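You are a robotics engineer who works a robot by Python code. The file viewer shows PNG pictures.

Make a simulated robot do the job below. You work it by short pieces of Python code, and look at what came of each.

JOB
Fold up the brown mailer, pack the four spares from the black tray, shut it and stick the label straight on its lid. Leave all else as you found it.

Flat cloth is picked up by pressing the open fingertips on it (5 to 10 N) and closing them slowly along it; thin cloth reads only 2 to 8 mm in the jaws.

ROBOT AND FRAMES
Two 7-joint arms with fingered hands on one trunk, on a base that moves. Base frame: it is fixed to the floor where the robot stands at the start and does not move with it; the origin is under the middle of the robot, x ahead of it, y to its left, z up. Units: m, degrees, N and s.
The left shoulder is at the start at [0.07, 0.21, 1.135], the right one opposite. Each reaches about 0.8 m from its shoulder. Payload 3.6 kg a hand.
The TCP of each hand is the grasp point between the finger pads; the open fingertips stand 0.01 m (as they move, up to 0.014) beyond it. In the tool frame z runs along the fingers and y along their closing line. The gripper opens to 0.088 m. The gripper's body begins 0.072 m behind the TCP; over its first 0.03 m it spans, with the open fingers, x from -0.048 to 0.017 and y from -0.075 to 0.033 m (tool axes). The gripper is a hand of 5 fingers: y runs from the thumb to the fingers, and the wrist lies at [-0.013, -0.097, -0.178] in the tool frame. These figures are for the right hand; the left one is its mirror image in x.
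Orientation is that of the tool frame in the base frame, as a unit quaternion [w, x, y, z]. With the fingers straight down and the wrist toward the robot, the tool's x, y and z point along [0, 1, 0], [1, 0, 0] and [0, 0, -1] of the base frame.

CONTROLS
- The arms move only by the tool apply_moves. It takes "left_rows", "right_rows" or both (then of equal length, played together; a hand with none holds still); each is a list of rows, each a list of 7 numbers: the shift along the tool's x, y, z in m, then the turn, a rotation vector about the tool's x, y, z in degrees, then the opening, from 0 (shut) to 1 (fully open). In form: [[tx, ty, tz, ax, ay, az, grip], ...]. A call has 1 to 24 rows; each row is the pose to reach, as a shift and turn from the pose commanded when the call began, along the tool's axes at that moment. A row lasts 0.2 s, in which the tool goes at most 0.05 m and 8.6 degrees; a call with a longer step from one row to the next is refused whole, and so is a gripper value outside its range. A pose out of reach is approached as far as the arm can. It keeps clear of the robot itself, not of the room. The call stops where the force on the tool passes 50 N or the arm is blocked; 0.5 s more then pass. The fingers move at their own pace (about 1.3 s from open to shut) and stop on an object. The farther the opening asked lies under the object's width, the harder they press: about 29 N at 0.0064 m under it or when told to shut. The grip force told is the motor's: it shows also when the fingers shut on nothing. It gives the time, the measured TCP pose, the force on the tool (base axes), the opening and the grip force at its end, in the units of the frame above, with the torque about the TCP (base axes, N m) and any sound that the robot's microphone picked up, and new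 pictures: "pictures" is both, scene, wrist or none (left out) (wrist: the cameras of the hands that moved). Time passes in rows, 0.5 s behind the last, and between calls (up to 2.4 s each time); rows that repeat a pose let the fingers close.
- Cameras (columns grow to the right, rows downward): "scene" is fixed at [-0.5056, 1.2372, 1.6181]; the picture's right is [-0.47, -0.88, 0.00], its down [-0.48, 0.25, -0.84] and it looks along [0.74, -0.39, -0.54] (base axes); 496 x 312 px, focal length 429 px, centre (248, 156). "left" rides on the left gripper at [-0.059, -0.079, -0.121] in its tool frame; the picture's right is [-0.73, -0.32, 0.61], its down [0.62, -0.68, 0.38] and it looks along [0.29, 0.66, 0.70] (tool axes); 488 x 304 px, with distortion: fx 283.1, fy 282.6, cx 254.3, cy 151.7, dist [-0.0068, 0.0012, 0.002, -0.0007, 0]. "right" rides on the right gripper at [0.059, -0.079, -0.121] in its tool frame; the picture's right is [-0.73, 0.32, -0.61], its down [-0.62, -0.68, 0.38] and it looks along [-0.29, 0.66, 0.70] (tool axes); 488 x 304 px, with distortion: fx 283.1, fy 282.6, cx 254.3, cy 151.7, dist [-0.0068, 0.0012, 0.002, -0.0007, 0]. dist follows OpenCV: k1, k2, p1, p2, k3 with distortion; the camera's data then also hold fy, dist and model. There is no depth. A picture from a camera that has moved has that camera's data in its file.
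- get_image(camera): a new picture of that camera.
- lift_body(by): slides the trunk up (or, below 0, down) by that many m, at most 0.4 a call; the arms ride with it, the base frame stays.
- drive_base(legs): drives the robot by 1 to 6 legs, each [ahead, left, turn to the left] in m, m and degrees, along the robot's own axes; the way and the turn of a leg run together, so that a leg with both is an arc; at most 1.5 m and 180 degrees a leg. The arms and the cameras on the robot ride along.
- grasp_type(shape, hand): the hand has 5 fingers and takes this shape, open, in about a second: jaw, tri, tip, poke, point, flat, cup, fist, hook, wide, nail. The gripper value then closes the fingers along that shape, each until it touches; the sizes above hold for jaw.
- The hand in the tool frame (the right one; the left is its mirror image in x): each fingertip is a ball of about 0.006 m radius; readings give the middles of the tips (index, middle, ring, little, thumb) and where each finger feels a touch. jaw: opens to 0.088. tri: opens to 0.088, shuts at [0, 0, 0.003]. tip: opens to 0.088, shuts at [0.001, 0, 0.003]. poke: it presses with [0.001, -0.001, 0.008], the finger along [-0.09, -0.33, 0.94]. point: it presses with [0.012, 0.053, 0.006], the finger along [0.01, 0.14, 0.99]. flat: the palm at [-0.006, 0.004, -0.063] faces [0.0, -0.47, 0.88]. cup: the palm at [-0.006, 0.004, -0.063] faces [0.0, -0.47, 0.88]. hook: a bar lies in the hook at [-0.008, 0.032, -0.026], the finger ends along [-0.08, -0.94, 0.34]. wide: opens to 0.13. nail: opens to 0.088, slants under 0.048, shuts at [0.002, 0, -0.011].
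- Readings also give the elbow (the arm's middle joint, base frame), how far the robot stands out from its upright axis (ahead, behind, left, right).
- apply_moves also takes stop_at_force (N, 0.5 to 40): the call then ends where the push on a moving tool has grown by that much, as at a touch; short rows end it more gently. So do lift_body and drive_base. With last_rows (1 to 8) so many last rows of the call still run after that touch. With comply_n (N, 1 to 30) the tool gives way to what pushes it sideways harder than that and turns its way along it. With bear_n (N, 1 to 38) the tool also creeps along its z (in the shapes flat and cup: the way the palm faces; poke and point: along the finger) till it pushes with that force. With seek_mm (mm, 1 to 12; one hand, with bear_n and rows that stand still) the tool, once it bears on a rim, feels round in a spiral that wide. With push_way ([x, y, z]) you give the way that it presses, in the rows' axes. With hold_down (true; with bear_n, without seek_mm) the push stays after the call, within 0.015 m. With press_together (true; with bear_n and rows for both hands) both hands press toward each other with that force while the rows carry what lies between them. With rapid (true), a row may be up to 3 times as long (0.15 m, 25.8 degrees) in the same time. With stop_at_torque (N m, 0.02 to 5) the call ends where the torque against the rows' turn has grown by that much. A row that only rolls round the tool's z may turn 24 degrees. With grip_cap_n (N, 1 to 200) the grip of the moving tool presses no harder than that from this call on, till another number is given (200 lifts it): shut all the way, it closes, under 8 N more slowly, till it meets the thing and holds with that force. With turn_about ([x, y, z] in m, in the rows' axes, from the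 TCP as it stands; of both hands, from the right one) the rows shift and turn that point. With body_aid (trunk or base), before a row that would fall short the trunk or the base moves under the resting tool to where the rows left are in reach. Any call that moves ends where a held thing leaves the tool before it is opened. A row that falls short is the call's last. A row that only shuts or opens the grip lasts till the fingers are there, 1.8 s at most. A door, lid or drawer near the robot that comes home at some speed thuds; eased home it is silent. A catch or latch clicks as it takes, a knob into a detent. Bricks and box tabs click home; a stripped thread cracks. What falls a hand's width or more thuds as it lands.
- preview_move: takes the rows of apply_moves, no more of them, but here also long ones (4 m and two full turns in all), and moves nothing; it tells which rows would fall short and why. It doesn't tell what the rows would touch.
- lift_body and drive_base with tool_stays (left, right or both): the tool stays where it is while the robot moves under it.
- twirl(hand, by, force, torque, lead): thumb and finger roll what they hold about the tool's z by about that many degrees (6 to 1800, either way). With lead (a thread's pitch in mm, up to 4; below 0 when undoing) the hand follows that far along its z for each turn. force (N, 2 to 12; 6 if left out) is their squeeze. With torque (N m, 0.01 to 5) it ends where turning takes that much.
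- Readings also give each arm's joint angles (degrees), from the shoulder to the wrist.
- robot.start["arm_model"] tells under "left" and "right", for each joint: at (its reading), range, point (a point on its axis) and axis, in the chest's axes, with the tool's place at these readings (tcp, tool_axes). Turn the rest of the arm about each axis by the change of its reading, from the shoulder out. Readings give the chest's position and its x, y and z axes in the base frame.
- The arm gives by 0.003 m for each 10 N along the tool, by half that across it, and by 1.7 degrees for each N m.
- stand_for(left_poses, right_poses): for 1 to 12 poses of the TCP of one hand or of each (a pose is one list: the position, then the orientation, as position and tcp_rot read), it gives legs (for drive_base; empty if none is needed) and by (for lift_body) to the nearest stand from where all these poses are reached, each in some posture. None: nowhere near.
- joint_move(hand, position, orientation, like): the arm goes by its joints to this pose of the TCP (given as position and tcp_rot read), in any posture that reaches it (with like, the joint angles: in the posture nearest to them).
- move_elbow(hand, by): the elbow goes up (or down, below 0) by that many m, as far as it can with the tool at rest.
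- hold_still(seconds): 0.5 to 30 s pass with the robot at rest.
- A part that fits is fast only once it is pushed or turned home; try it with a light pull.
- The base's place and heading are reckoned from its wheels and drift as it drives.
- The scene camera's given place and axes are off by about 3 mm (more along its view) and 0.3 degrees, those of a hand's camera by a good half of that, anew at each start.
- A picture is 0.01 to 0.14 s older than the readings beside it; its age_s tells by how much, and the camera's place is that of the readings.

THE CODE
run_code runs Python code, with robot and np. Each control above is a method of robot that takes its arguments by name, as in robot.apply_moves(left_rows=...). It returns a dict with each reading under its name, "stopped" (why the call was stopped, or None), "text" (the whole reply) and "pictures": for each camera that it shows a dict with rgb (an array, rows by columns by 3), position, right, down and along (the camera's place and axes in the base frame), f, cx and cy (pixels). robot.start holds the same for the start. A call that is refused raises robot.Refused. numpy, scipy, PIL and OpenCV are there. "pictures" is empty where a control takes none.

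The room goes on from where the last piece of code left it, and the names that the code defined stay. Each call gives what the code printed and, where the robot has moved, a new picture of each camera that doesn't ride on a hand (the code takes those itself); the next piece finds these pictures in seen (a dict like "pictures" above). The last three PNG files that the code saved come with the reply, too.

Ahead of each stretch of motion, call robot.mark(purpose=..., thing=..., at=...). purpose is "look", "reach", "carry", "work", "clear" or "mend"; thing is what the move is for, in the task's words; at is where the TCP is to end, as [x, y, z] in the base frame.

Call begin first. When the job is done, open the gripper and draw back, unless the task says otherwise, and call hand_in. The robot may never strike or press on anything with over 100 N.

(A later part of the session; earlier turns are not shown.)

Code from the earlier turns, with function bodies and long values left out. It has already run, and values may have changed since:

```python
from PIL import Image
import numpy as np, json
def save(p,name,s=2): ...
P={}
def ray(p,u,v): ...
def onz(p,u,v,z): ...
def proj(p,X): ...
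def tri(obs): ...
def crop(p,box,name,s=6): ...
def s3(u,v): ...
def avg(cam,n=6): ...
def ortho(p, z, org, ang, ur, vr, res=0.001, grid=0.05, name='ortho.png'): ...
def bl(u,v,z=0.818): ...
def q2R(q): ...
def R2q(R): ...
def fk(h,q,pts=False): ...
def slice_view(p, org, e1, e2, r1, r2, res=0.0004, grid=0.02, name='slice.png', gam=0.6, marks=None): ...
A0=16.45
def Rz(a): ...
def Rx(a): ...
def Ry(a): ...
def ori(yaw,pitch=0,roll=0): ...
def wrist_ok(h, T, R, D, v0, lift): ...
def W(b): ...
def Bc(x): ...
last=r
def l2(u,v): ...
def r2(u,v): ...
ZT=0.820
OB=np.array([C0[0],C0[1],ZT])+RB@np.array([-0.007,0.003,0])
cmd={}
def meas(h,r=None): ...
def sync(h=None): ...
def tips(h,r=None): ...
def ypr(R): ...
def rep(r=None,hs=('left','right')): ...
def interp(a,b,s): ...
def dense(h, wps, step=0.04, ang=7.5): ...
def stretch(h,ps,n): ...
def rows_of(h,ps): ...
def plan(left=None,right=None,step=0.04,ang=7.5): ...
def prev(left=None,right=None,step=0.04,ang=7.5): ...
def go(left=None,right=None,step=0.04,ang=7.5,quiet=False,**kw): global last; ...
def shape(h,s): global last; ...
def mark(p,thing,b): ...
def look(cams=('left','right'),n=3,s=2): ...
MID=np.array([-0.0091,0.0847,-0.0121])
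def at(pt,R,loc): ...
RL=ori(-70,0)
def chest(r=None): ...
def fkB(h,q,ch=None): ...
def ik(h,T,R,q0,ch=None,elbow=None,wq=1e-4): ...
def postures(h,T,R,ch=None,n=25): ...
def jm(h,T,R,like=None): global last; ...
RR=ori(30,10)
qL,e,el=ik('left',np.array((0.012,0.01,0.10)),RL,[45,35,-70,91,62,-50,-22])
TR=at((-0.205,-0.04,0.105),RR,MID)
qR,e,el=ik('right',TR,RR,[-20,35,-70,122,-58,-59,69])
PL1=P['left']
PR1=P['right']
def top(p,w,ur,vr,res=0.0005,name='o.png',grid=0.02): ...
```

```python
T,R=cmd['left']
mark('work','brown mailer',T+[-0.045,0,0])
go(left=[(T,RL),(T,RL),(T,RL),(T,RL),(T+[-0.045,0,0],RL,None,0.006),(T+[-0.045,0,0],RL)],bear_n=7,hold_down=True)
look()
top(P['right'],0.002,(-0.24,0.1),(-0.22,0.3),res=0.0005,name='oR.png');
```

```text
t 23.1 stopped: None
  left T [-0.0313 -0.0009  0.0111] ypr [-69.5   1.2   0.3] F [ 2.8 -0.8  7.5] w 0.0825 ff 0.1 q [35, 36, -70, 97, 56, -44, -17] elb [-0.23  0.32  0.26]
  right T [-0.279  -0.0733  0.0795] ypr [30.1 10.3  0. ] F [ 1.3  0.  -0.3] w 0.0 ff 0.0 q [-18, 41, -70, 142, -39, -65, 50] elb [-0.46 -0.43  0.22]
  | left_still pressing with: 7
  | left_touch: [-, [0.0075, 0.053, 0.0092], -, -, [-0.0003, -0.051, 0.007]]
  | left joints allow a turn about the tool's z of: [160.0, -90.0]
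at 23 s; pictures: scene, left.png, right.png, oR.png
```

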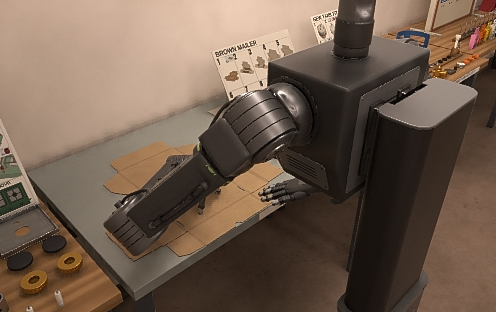

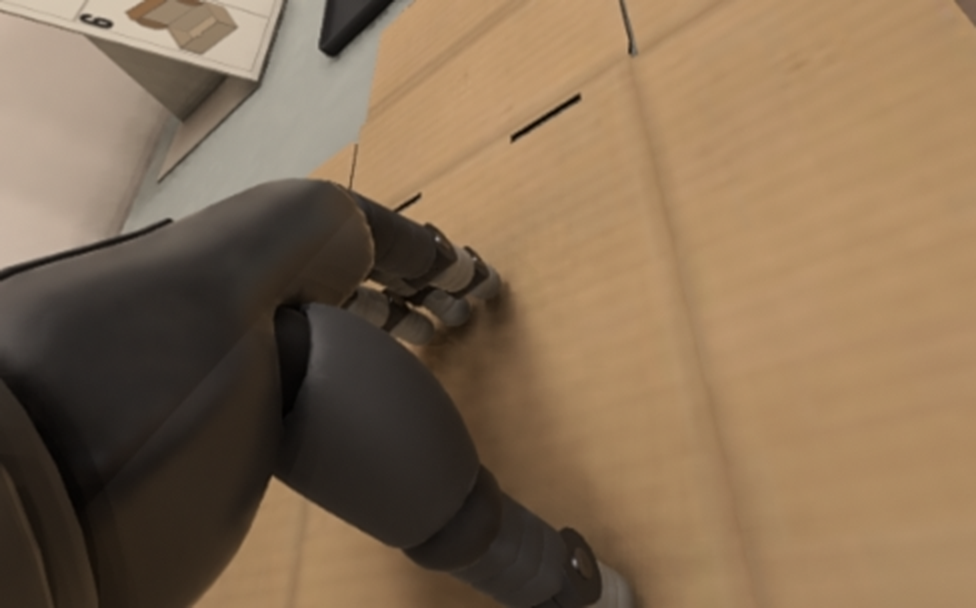

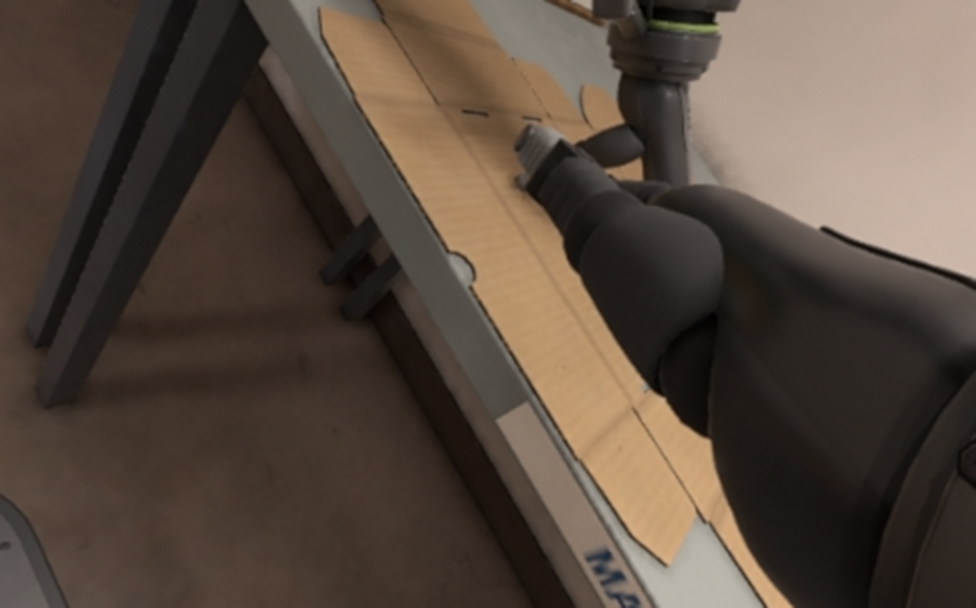

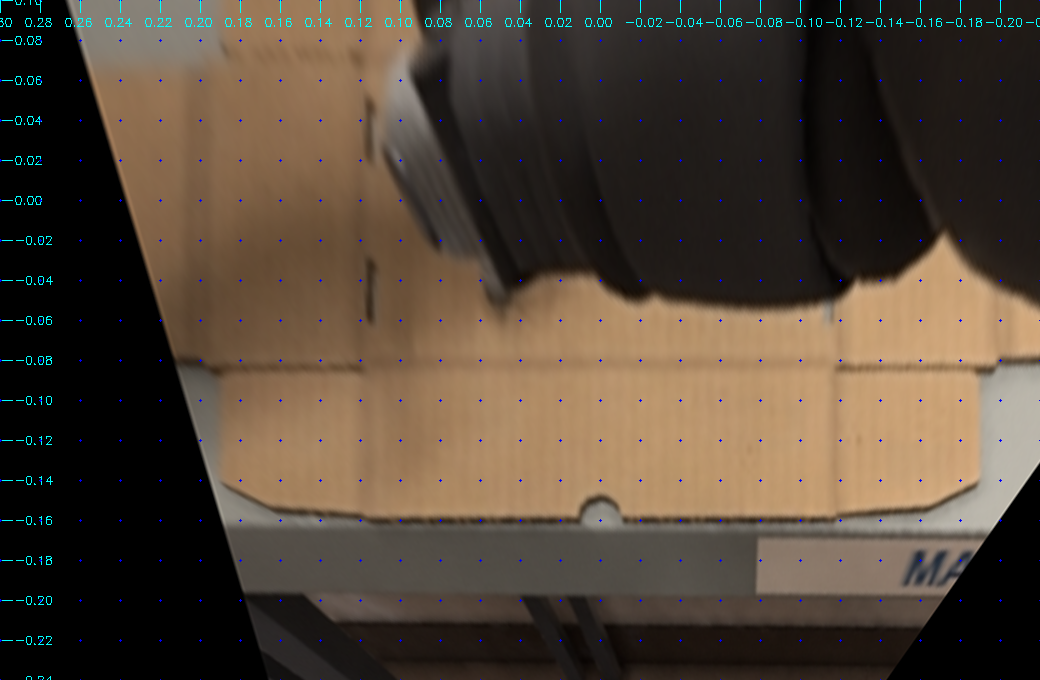

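```python
mark('reach','front wall of the brown mailer',(-0.13,0,0.04))
shape('right','nail')
look(['right'])
RL=ori(-100,0); RR=ori(0,45)
THo=np.array(last['right_fingertips'][4])
Lw=[((-0.025,0.005,0.025),ori(-72,0)),((0.022,0.07,0.025),RL,0.25)]
Rw=[(at((-0.175,0.0,0.04),RR,THo),RR,0.5)]
prev(Lw,Rw)
```

```text
right nail [[0.0001, 0.0505, 0.0017], [-0.0065, -0.003, -0.0375], [-0.0205, -0.0065, -0.0424], [-0.0314, -0.0072, -0.0479], [0.0083, -0.0441, 0.0028]]
7 rows; every row is in reach
left fingertips at the last pose, as now bent (base frame): [[0.448, 0.91, 0.842], [0.462, 0.91, 0.841], [0.476, 0.912, 0.843], [0.489, 0.915, 0.859], [0.442, 1.007, 0.844]]
right fingertips at the last pose, as now bent (base frame): [[0.345, 0.846, 0.926], [0.284, 0.821, 0.918], [0.282, 0.806, 0.92], [0.28, 0.796, 0.924], [0.277, 0.83, 0.857]]
at 24 s; pictures: scene, right.png
```

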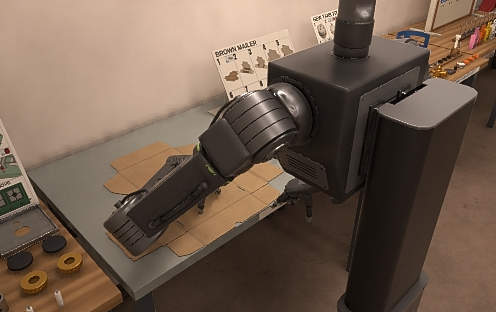

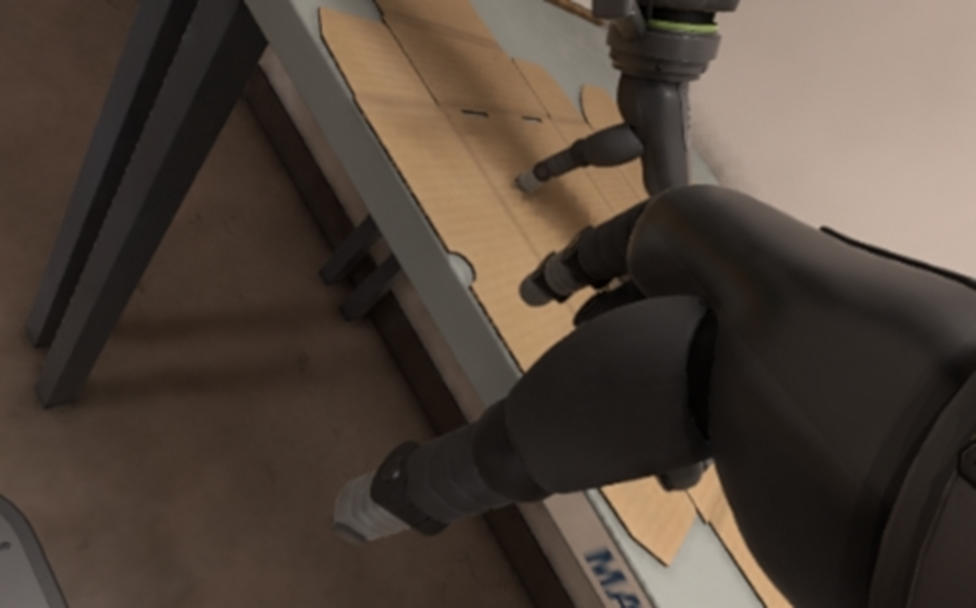

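```python
go(Lw,Rw)
mark('work','base of the brown mailer',(0.022,0.07,0.011))
T=np.array([0.022,0.07,0.013])
go(left=[(T,RL,None,0.006),(T,RL),(T,RL),(T,RL),(T,RL),(T,RL)],bear_n=6,hold_down=True)
print(last['right_fingertips'],tips('right').round(4)); print(tips('left').round(4))
look(n=5,s=3)
```

```text
t 27.3 stopped: None
  left T [0.0224 0.0698 0.024 ] ypr [-100.4   -0.6   -0.5] F [-0.1  0.5 -0.1] w 0.0203 ff 0.0 q [47, 33, -68, 74, 93, -63, -75] elb [-0.18  0.31  0.29]
  right T [-0.1465 -0.008   0.0692] ypr [ 0.1 45.   0.1] F [ 0.1  0.8 -0.3] w 0.0426 ff 0.0 q [-13, 13, -67, 105, -89, -67, 88] elb [-0.45 -0.29  0.16]
  | left joints allow a turn about the tool's z of: [70.0, -110.0]
  | right joints allow a turn about the tool's z of: [40.0, -230.0]
t 29.4 stopped: None
  left T [0.0219 0.0702 0.0137] ypr [-100.5   -0.5   -0.5] F [-0.1 -0.2  6.2] w 0.0204 ff 0.0 q [46, 32, -68, 72, 93, -63, -77] elb [-0.18  0.31  0.28]
  right T [-0.1465 -0.0078  0.0693] ypr [ 0.1 45.   0.1] F [ 0.  -0.2  0.4] w 0.0441 ff 0.0 q [-13, 13, -67, 105, -89, -67, 88] elb [-0.45 -0.29  0.16]
  | left_mean force: [-0.55, 0.31, 8.6]
  | left_still pressing with: 6
  | left_touch: [[-0.0079, 0.0175, 0.0099], [0.007, 0.0156, 0.01], -, -, -]
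  | right_mean force: [-0.23, -0.08, 0.16]
  | left joints allow a turn about the tool's z of: [60.0, -130.0]
[[0.0017, 0.0292, -0.0107], [-0.0081, -0.0024, -0.0406], [-0.0212, -0.0064, -0.0475], [-0.0308, -0.0068, -0.0521], [0.0012, -0.0282, -0.0108]] [[-0.1334 -0.0062  0.0975]
 [-0.1768 -0.016   0.0963]
 [-0.1845 -0.0291  0.0983]
 [-0.1881 -0.0388  0.1013]
 [-0.174  -0.0066  0.057 ]]
[[0.0154 0.0551 0.0095]
 [0.0274 0.0522 0.0096]
 [0.0412 0.0493 0.0131]
 [0.0541 0.0449 0.023 ]
 [0.0236 0.0864 0.0118]]
at 29 s; pictures: scene, left.png, right.png
```

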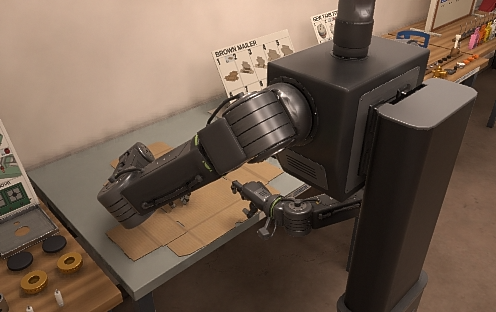

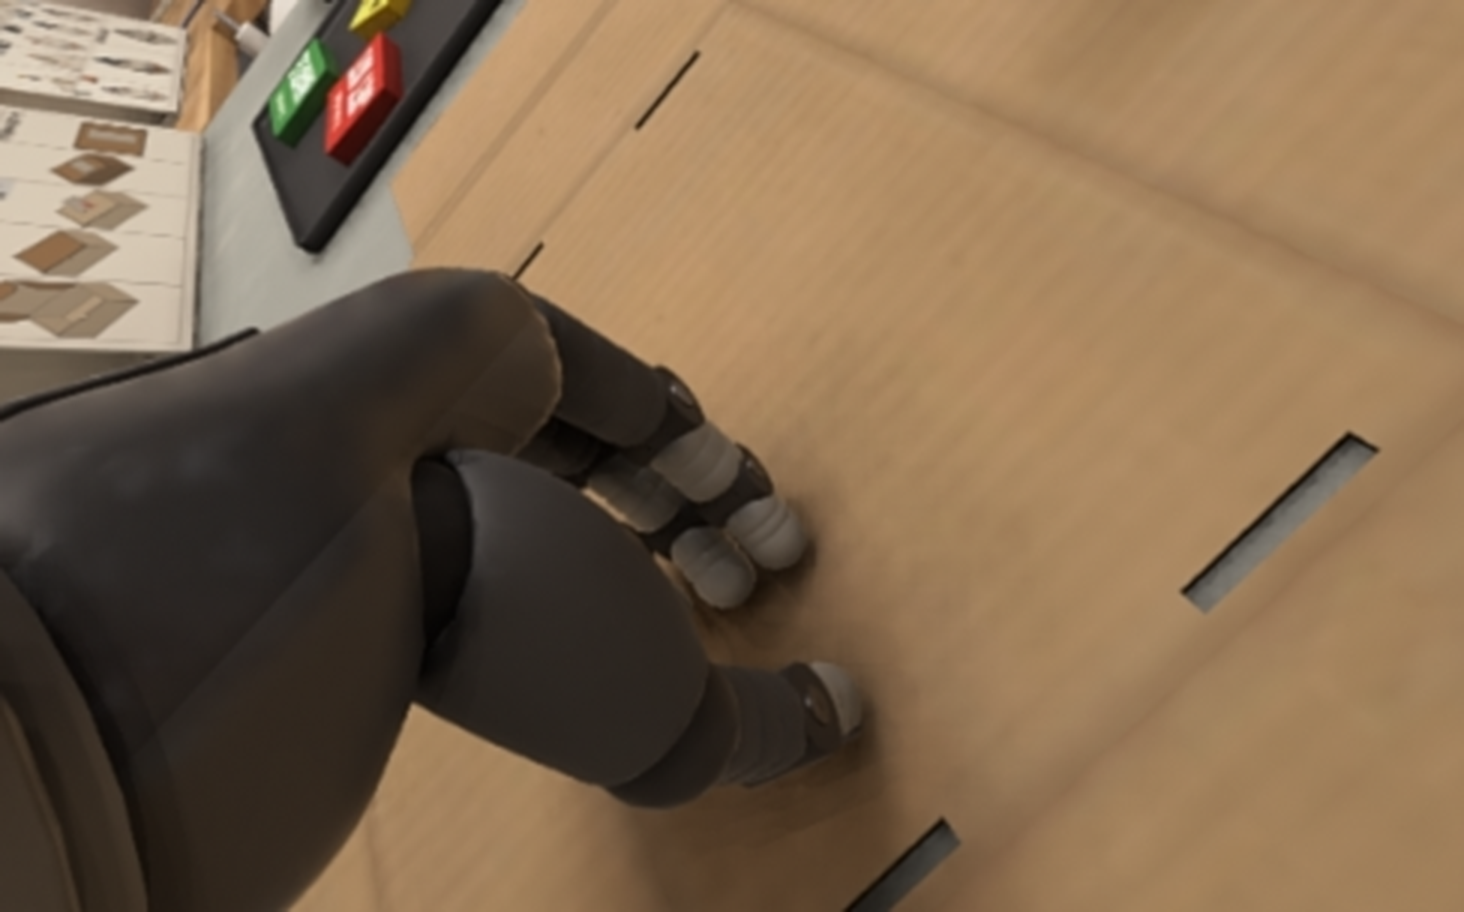

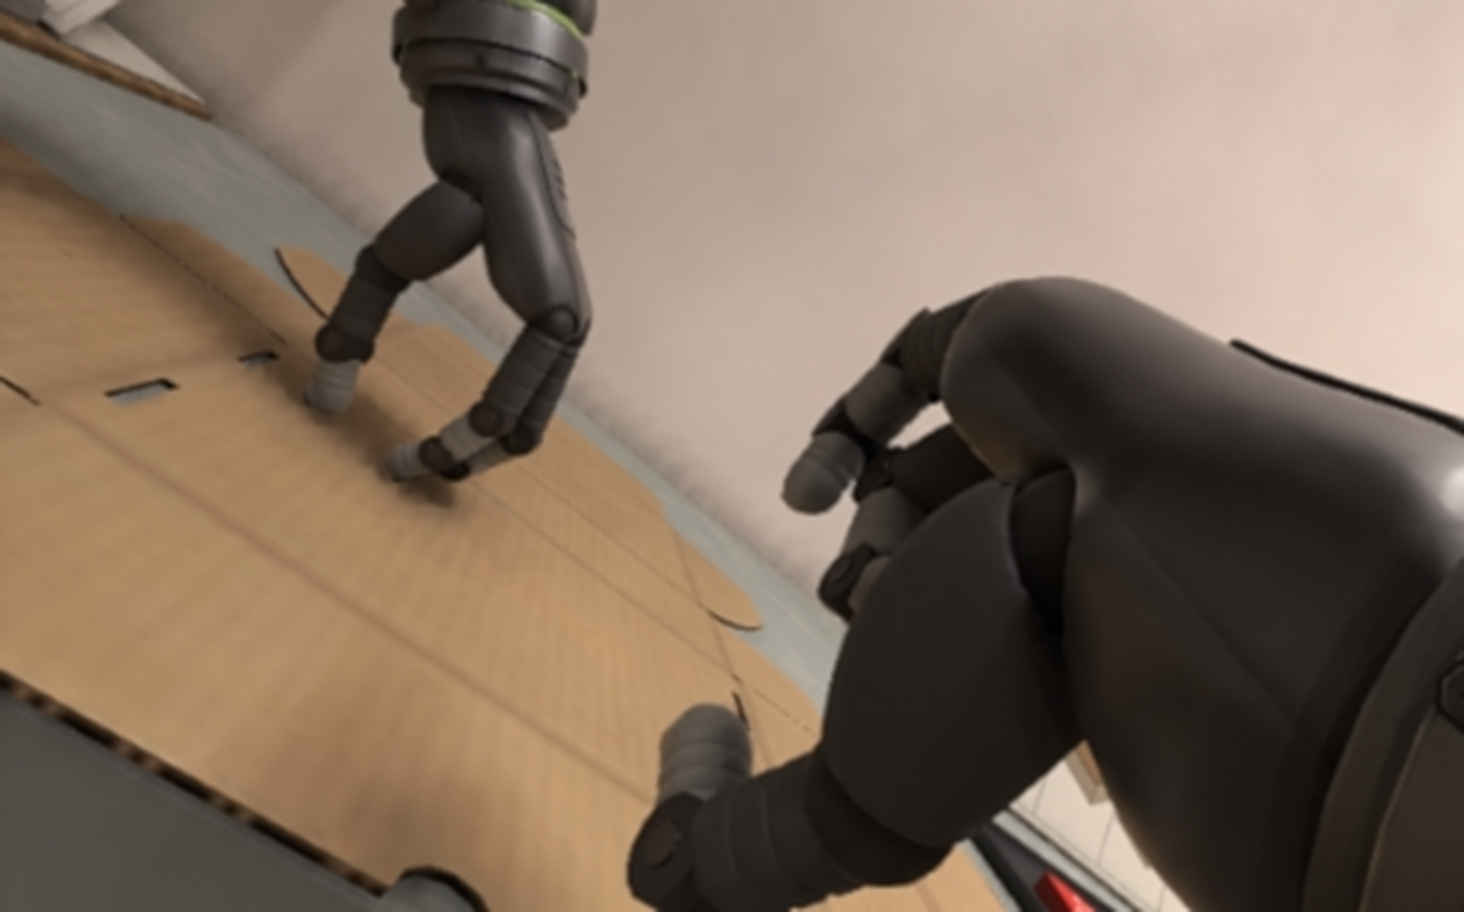

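```python
def tool_slice(p,h,x0,r1=(-0.12,0.08),r2=(-0.03,0.16),res=0.0002,name='slice.png'):
    R=q2R(last[h+'_tcp_rot']); ft=np.array(last[h+'_fingertips'])
    slice_view(p,np.array(last[h+'_position'])+R[:,0]*x0,R[:,1],-R[:,2],r1,r2,res=res,name=name,marks=[(f[1],-f[2]) for f in ft[[0,4]]],grid=0.01 if res<0.00015 else 0.02)
tool_slice(P['right'],'left',-0.004,name='s1.png')
tool_slice(P['right'],'right',0.002,r1=(-0.07,0.06),r2=(-0.02,0.07),res=0.00012,name='s2.png')
```

```text
at 29 s; pictures: s1.png, s2.png
```

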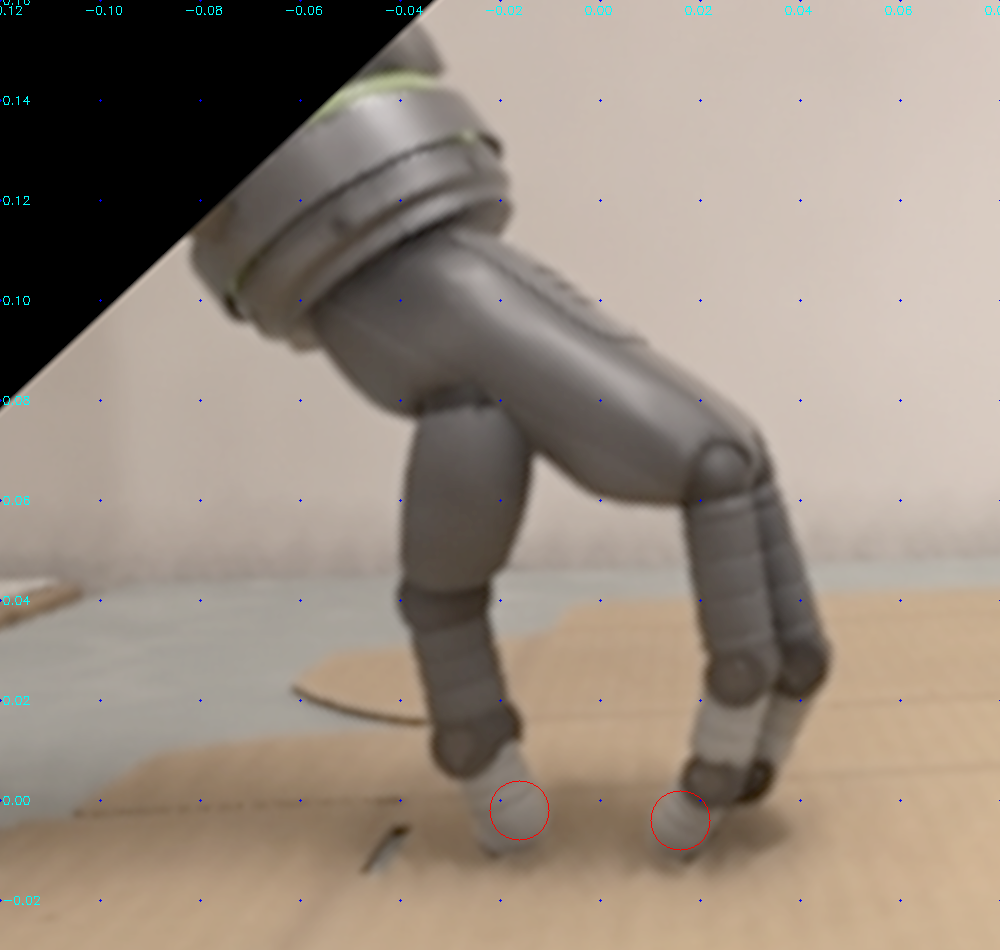

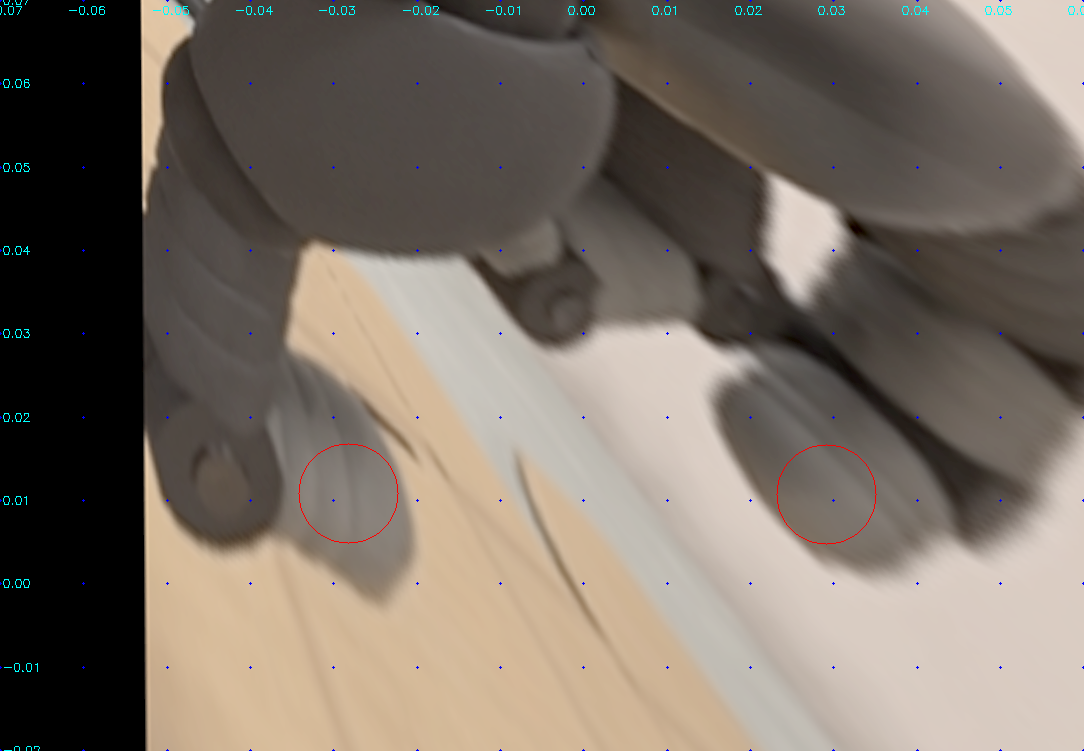

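```python
TH=np.array(last['right_fingertips'][4]); RR=ori(0,12)
Rw=[(at((-0.160,0.0,0.022),RR,TH),RR)]
prev(None,Rw); go(right=Rw); print(tips('right').round(4))
look(['right'],n=5,s=3)
top(P['right'],0.003,(-0.2,-0.06),(-0.07,0.1),res=0.00016,name='oR.png',grid=0.01);
```

```text
5 rows; every row is in reach
right fingertips at the last pose, as now bent (base frame): [[0.347, 0.856, 0.853], [0.315, 0.837, 0.875], [0.314, 0.823, 0.881], [0.315, 0.813, 0.886], [0.294, 0.84, 0.842]]
t 31.1 stopped: None
  left T [0.0222 0.0703 0.0132] ypr [-100.3   -0.3   -0.4] F [ 0.2 -0.9  5.3] w 0.0232 ff 0.1 q [46, 32, -68, 72, 93, -63, -77] elb [-0.18  0.31  0.28]
  right T [-0.1309 -0.0028  0.0169] ypr [-0.2 11.8  0.2] F [-0.1  0.2  0.2] w 0.0443 ff 0.1 q [-12, 4, -54, 108, -47, -69, 58] elb [-0.44 -0.25  0.16]
  | left_still pressing with: 6
  | left_touch: [[-0.0093, 0.0187, 0.0098], -, -, -, -]
  | right joints allow a turn about the tool's z of: [20.0, -260.0]
[[-0.1045 -0.0013  0.0333]
 [-0.1416 -0.011   0.0561]
 [-0.1469 -0.0241  0.062 ]
 [-0.1483 -0.0338  0.0664]
 [-0.1607 -0.0015  0.0217]]
at 31 s; pictures: scene, right.png, oR.png
```

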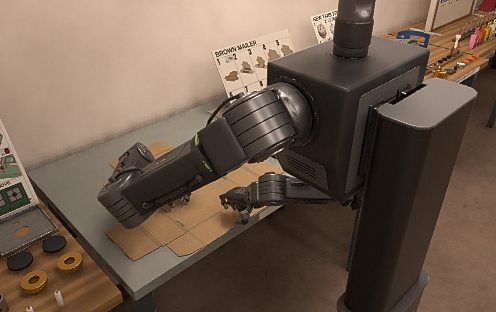

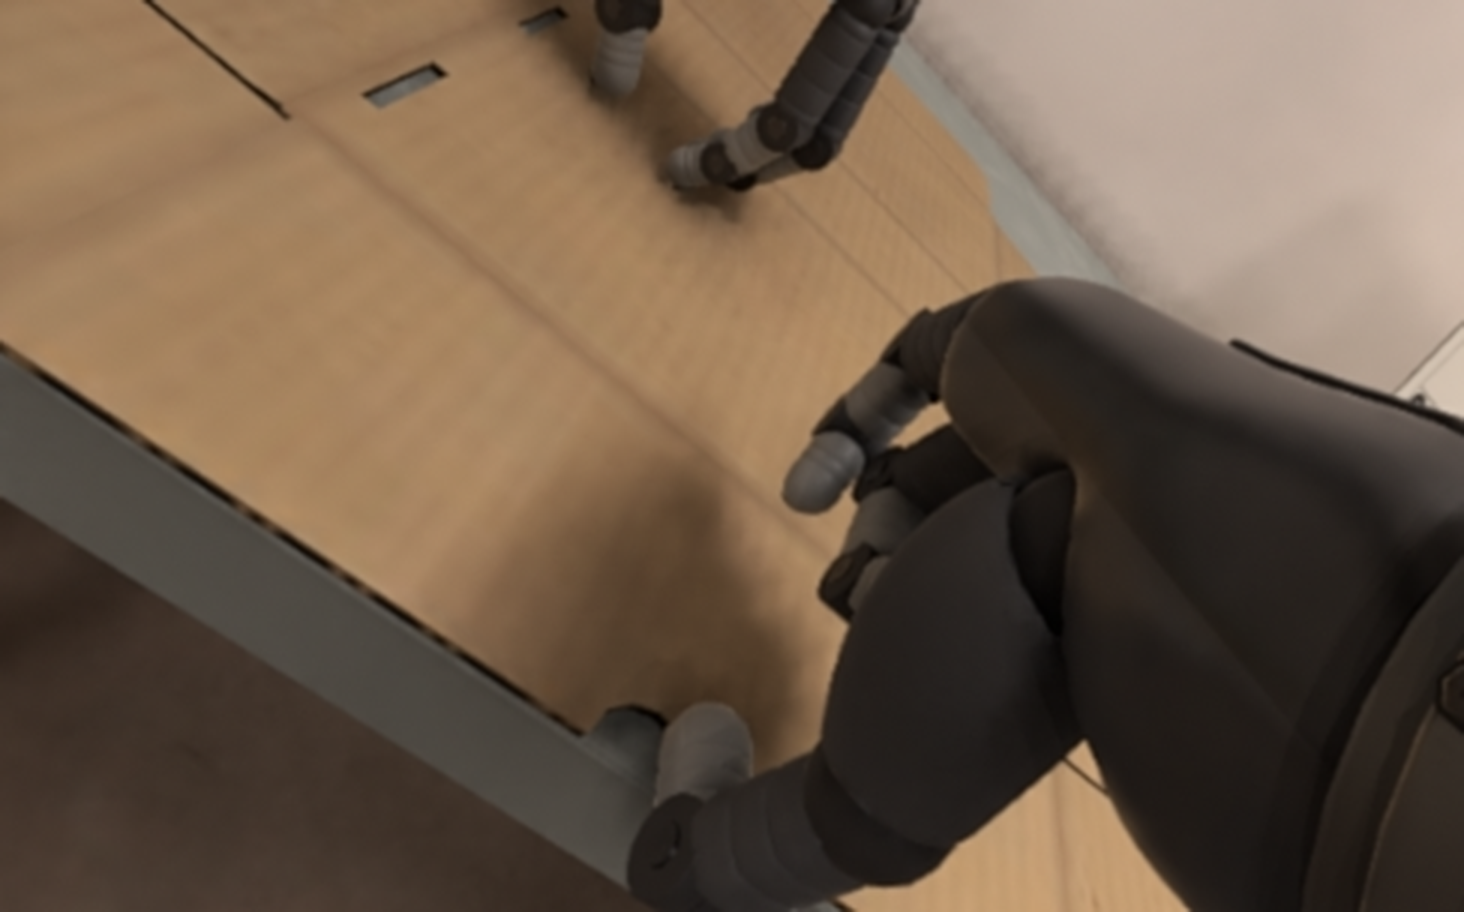

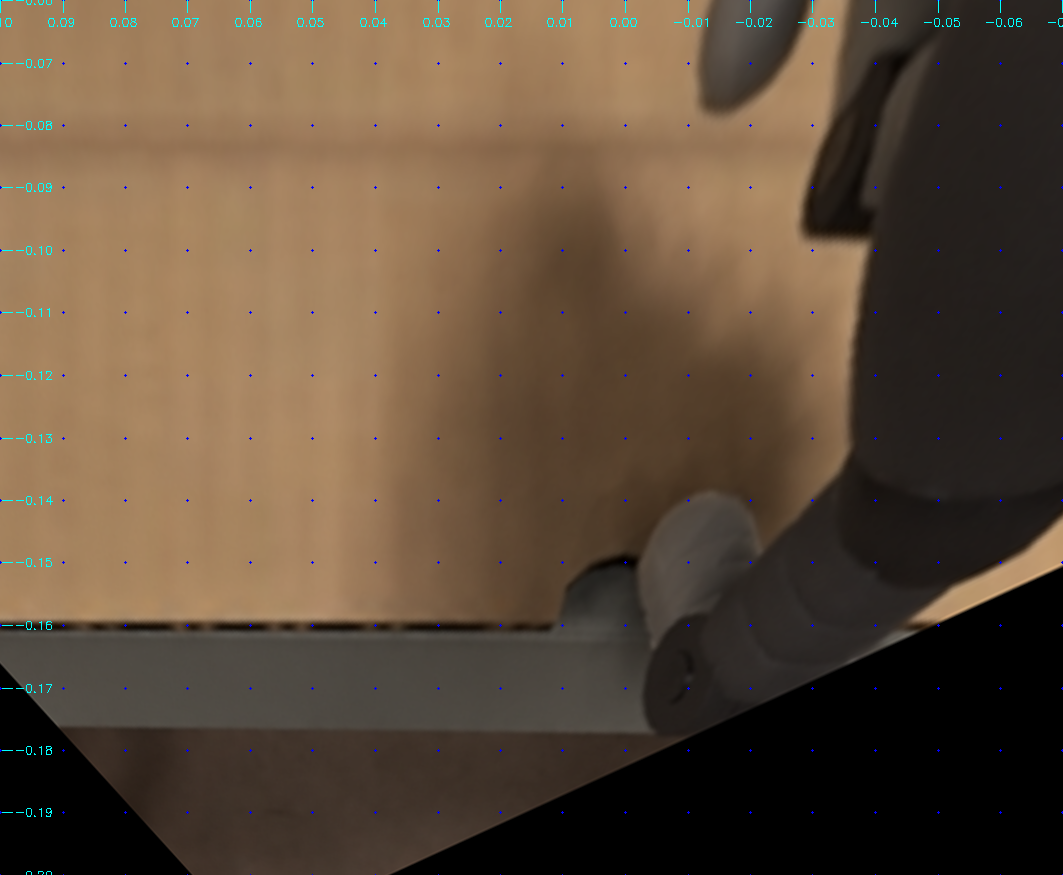

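```python
PICS=[PL1,PR1,P['left'],P['right']]
_look=look
def look(cams=('left','right'),n=3,s=2):
    _look(cams,n,s)
    for c in cams: P[c]['cam']=c; P[c]['t']=last['t']; PICS.append(P[c])
def touches(h):
    T,R=meas(h); t=last.get(h+'_touch'); return t
mark('work','front wall of the brown mailer',at((-0.159,0.0,0.006),RR,TH))
go(right=[(at((-0.159,0.001,0.004),RR,TH),RR)],step=0.002,stop_at_force=2.5)
print(tips('right').round(4),touches('right'),last['right_fingertips'])
look(['right'],n=3,s=3)
```

```text
t 33.7 stopped: stopped in row 10 (right hand): the force on the tool changed by as much as was asked; the commanded pose now lies on the row's line, as far along as the tool got
  left T [0.022  0.0698 0.0133] ypr [-100.4   -0.3   -0.4] F [-0.7  0.6  7.3] w 0.0232 ff 0.1 q [46, 32, -68, 72, 93, -63, -77] elb [-0.19  0.31  0.28]
  right T [-0.1293 -0.0004  0.0012] ypr [-0.2 11.8  0.1] F [ 0.5 -0.6  0.9] w 0.0443 ff 0.1 q [-11, 4, -54, 105, -47, -67, 60] elb [-0.43 -0.25  0.16]
  | left_still pressing with: 6
  | left_touch: [[-0.0081, 0.0177, 0.0102], [0.0072, 0.0158, 0.0101], -, -, -]
  | right_touch: [-, -, -, -, [-0.0021, -0.0275, -0.0052]]
  | right joints allow a turn about the tool's z of: [20.0, -250.0]
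  | stopped in row 10 (right hand): the force on the tool changed by as much as was asked; the commanded pose now lies on the row's line, as far along as the tool got
[[-0.1029  0.0012  0.0177]
 [-0.14   -0.0085  0.0404]
 [-0.1454 -0.0216  0.0463]
 [-0.1468 -0.0312  0.0507]
 [-0.1594  0.0008  0.0078]] [None, None, None, None, [-0.0021, -0.0275, -0.0052]] [[0.0017, 0.0292, -0.0107], [-0.0081, -0.0024, -0.0406], [-0.0212, -0.0064, -0.0475], [-0.0308, -0.0068, -0.0521], [0.0011, -0.0281, -0.0126]]
at 34 s; pictures: scene, right.png
```

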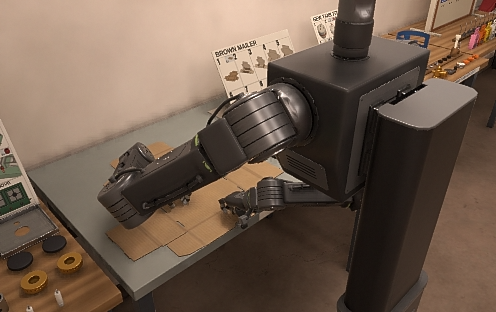

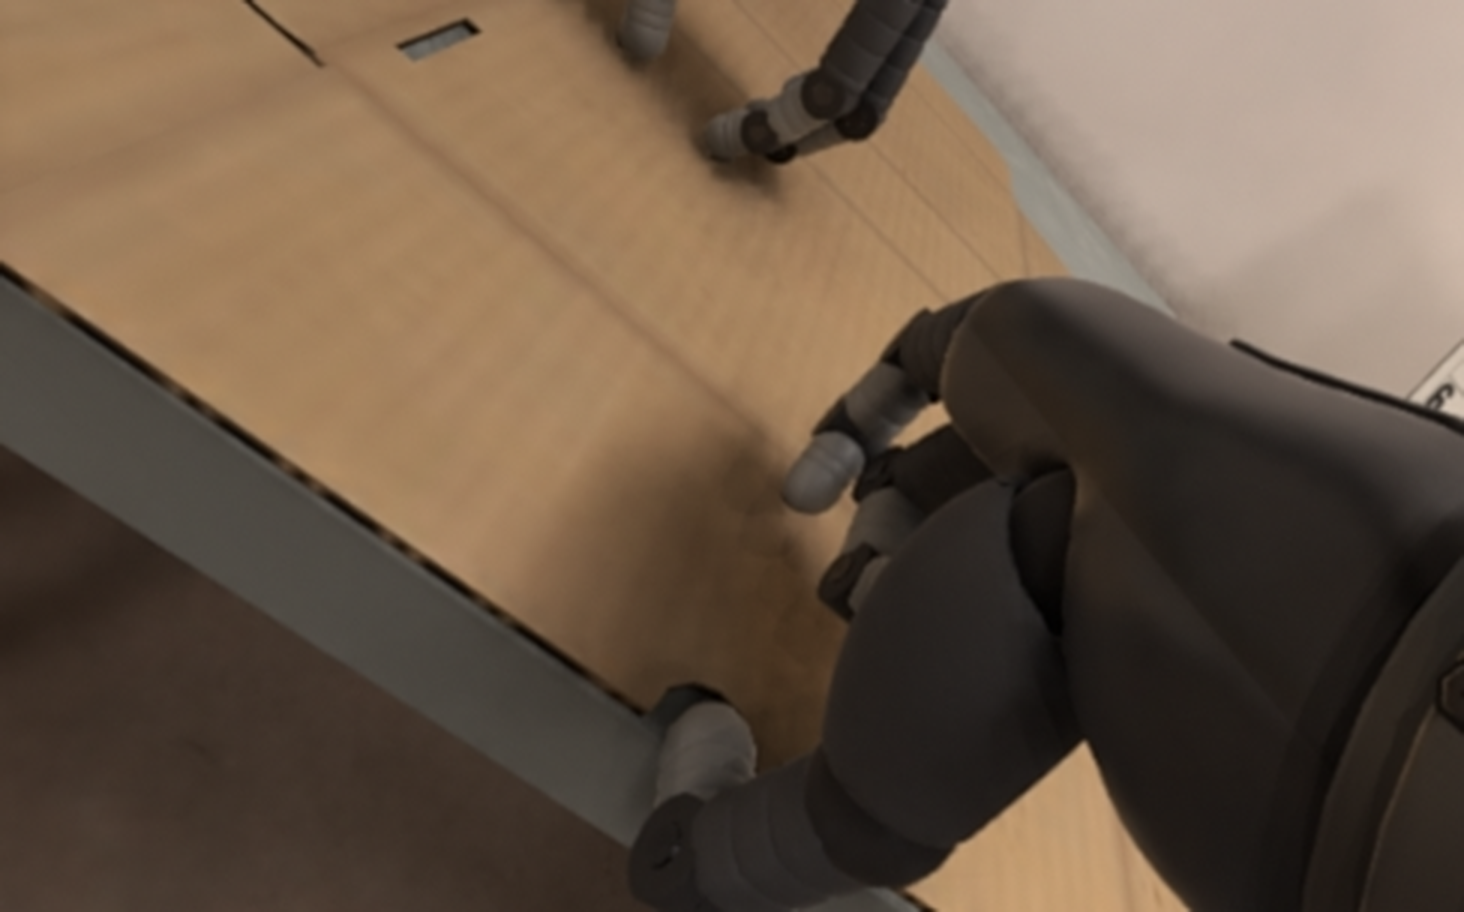

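```python
T,R=cmd['right']; print(T)
T1=np.array([T[0],T[1],min(T[2],0.0008)-0.0007])
go(right=[(T1,RR),(T1+[0.011,0,0],RR,None,0.001),(T1+[0.011,0,0],RR),(T1+[0.011,0,0],RR)],stop_at_force=5)
print(tips('right').round(4),touches('right'),last['right_fingertips'][4])
look(['right'],n=3,s=3)
```

```text
[-0.12934008 -0.00038435  0.0012    ]
t 37.2 stopped: None
  left T [0.0213 0.0691 0.0134] ypr [-100.3   -0.4   -0.4] F [ 1.2 -1.4  6.7] w 0.021 ff 0.1 q [46, 32, -68, 72, 93, -63, -77] elb [-0.19  0.31  0.28]
  right T [-0.119  -0.0013  0.001 ] ypr [ 0.4 11.6 -0.1] F [-2.8 -1.1  1. ] w 0.0441 ff 0.1 q [-10, 4, -53, 104, -46, -67, 59] elb [-0.43 -0.25  0.16]
  | left_mean force: [1.02, 0.18, 6.28]
  | left_still pressing with: 6
  | left_touch: [[-0.0086, 0.0169, 0.0101], [0.0062, 0.015, 0.0104], -, -, -]
  | right_mean force: [-3.22, -1.15, 1.48]
  | right_touch: [-, -, -, -, [0.0033, -0.0264, -0.0045]]
  | right joints allow a turn about the tool's z of: [20.0, -260.0]
[[-0.0925  0.0006  0.0174]
 [-0.1295 -0.0094  0.0403]
 [-0.1347 -0.0225  0.0463]
 [-0.1359 -0.0321  0.0507]
 [-0.1498 -0.0019  0.0064]] [None, None, None, None, [0.0033, -0.0264, -0.0045]] [-0.0004, -0.0291, -0.0115]
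at 37 s; pictures: scene, right.png
```

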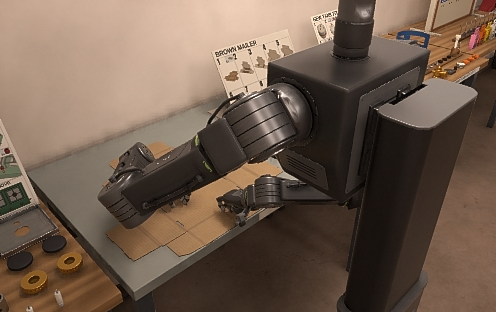

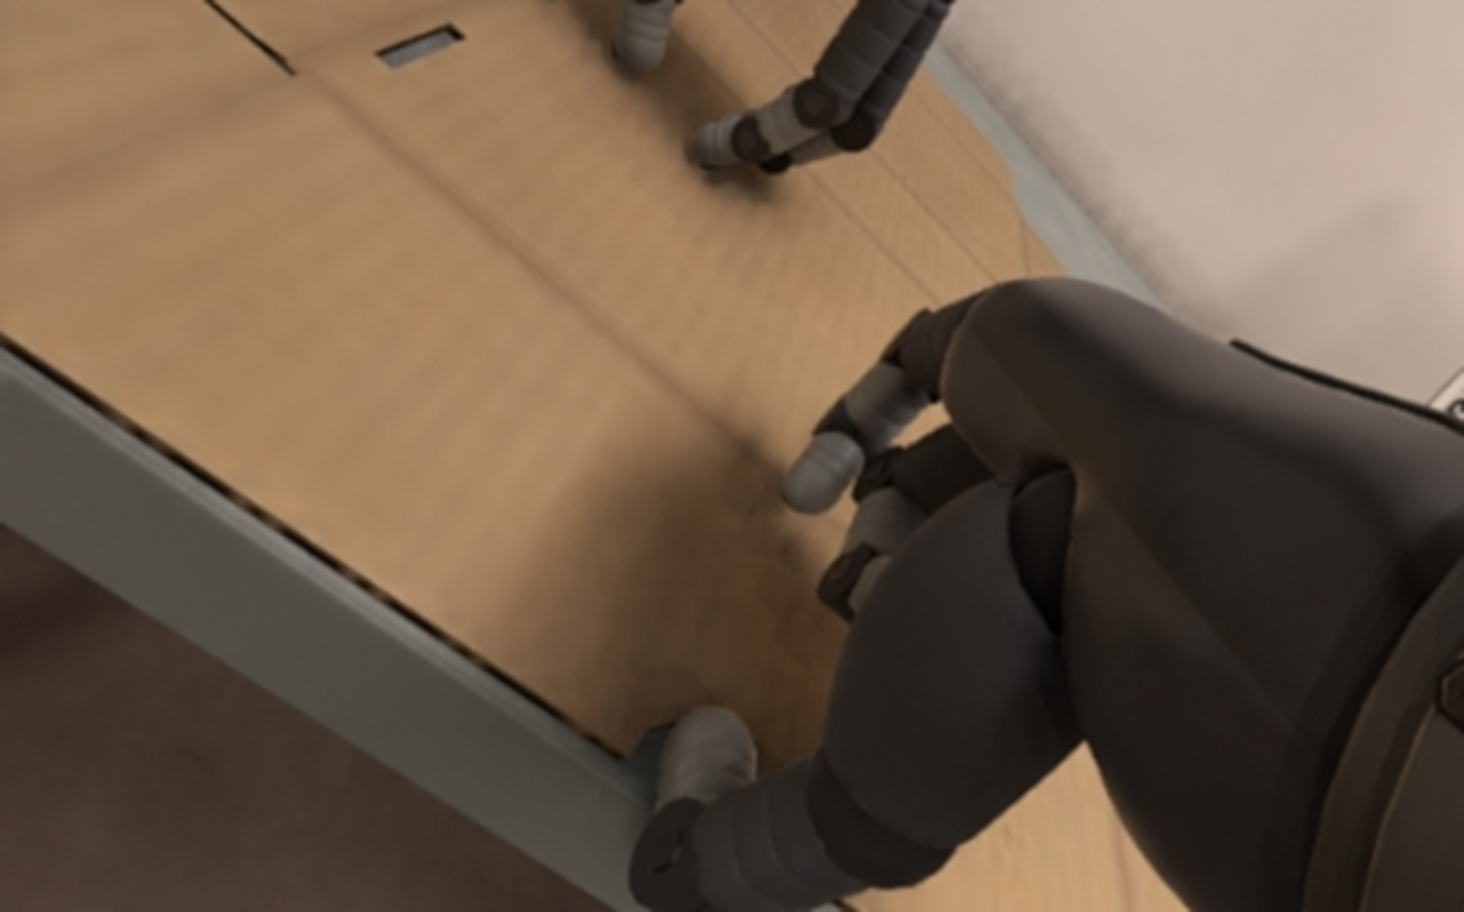

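```python
a=top(PICS[-2],0.003,(-0.175,-0.02),(-0.03,0.15),res=0.00025,name='oa.png',grid=0.01)
b=top(PICS[-1],0.003,(-0.175,-0.02),(-0.03,0.15),res=0.00025,name='ob.png',grid=0.01)
Image.fromarray(np.hstack([a,b])).save('o.png')
```

```text
at 37 s; pictures: oa.png, ob.png, o.png
```

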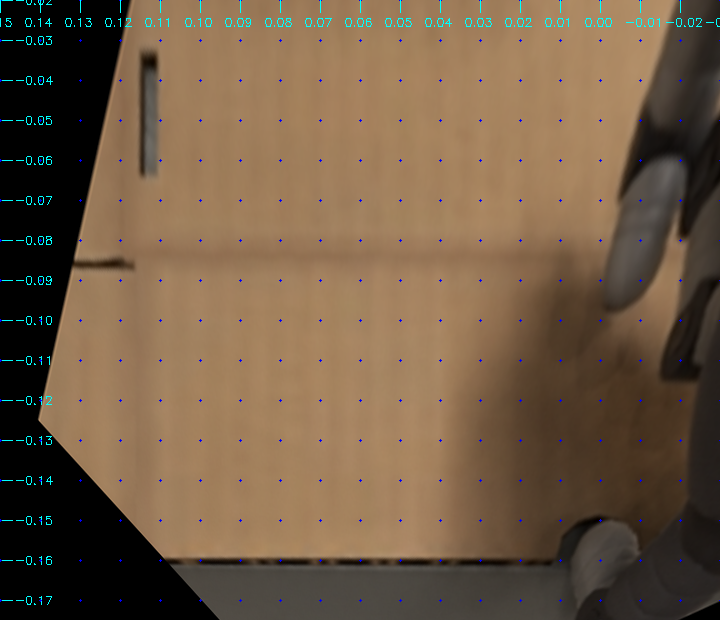

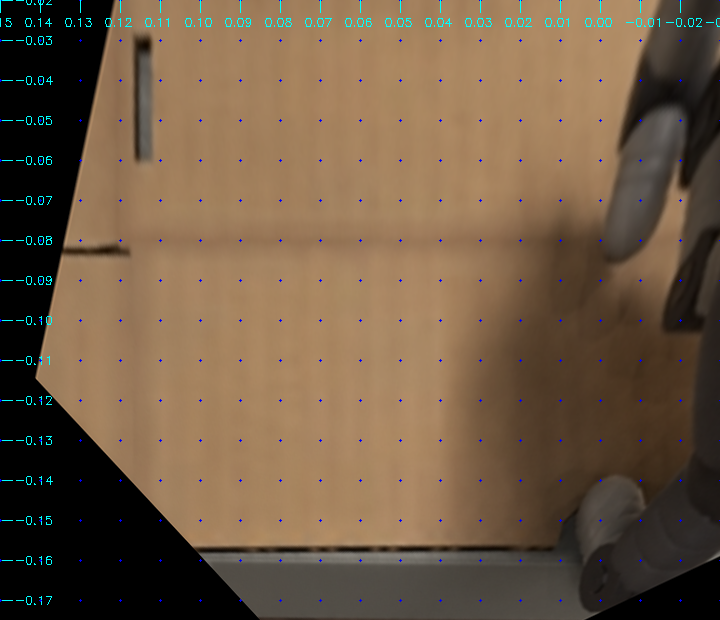

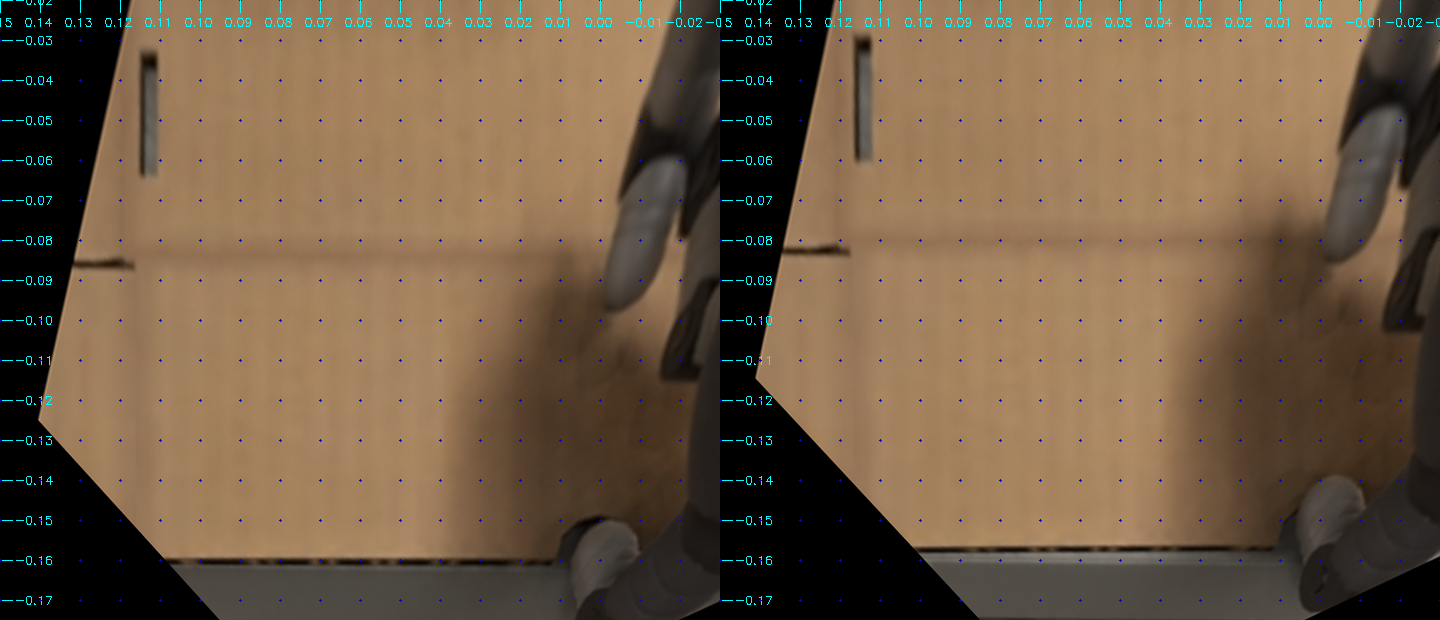

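```python
T,R=cmd['right']; print(T); Tn0=T.copy()
def arcp(h,r=0.067,ex=0.05): return Tn0+[r-np.sqrt(r*r-h*h)+ex*h,0,h]
go(right=[(arcp(h),RR) for h in (0.002,0.004,0.007,0.01,0.013,0.016,0.016,0.016)])
print(tips('right').round(4),touches('right'),last['right_fingertips'][4])
look(['left','right'],n=3,s=2)
```

```text
[-1.18340084e-01 -3.84352757e-04  1.00000000e-04]
t 39.1 stopped: None
  left T [0.0209 0.0695 0.0133] ypr [-100.4   -0.4   -0.4] F [-0.2  1.2  7.4] w 0.0225 ff 0.1 q [46, 32, -68, 72, 93, -63, -77] elb [-0.19  0.31  0.28]
  right T [-0.1164 -0.0003  0.0158] ypr [ 0.2 11.8  0.1] F [ 0.7 -0.3  0. ] w 0.0439 ff 0.2 q [-9, 4, -53, 107, -45, -69, 57] elb [-0.43 -0.24  0.16]
  | left_mean force: [0.36, 0.67, 6.73]
  | left_still pressing with: 6
  | left_touch: [[-0.0087, 0.0185, 0.01], [0.0065, 0.0147, 0.0103], -, -, -]
  | right_mean force: [-0.55, 0.0, -0.25]
  | right joints allow a turn about the tool's z of: [20.0, -260.0]
[[-0.09    0.0014  0.0323]
 [-0.127  -0.0085  0.055 ]
 [-0.1323 -0.0217  0.061 ]
 [-0.1336 -0.0313  0.0654]
 [-0.1473 -0.0007  0.0208]] None [-0.0002, -0.0292, -0.0112]
at 39 s; pictures: scene, left.png, right.png
```

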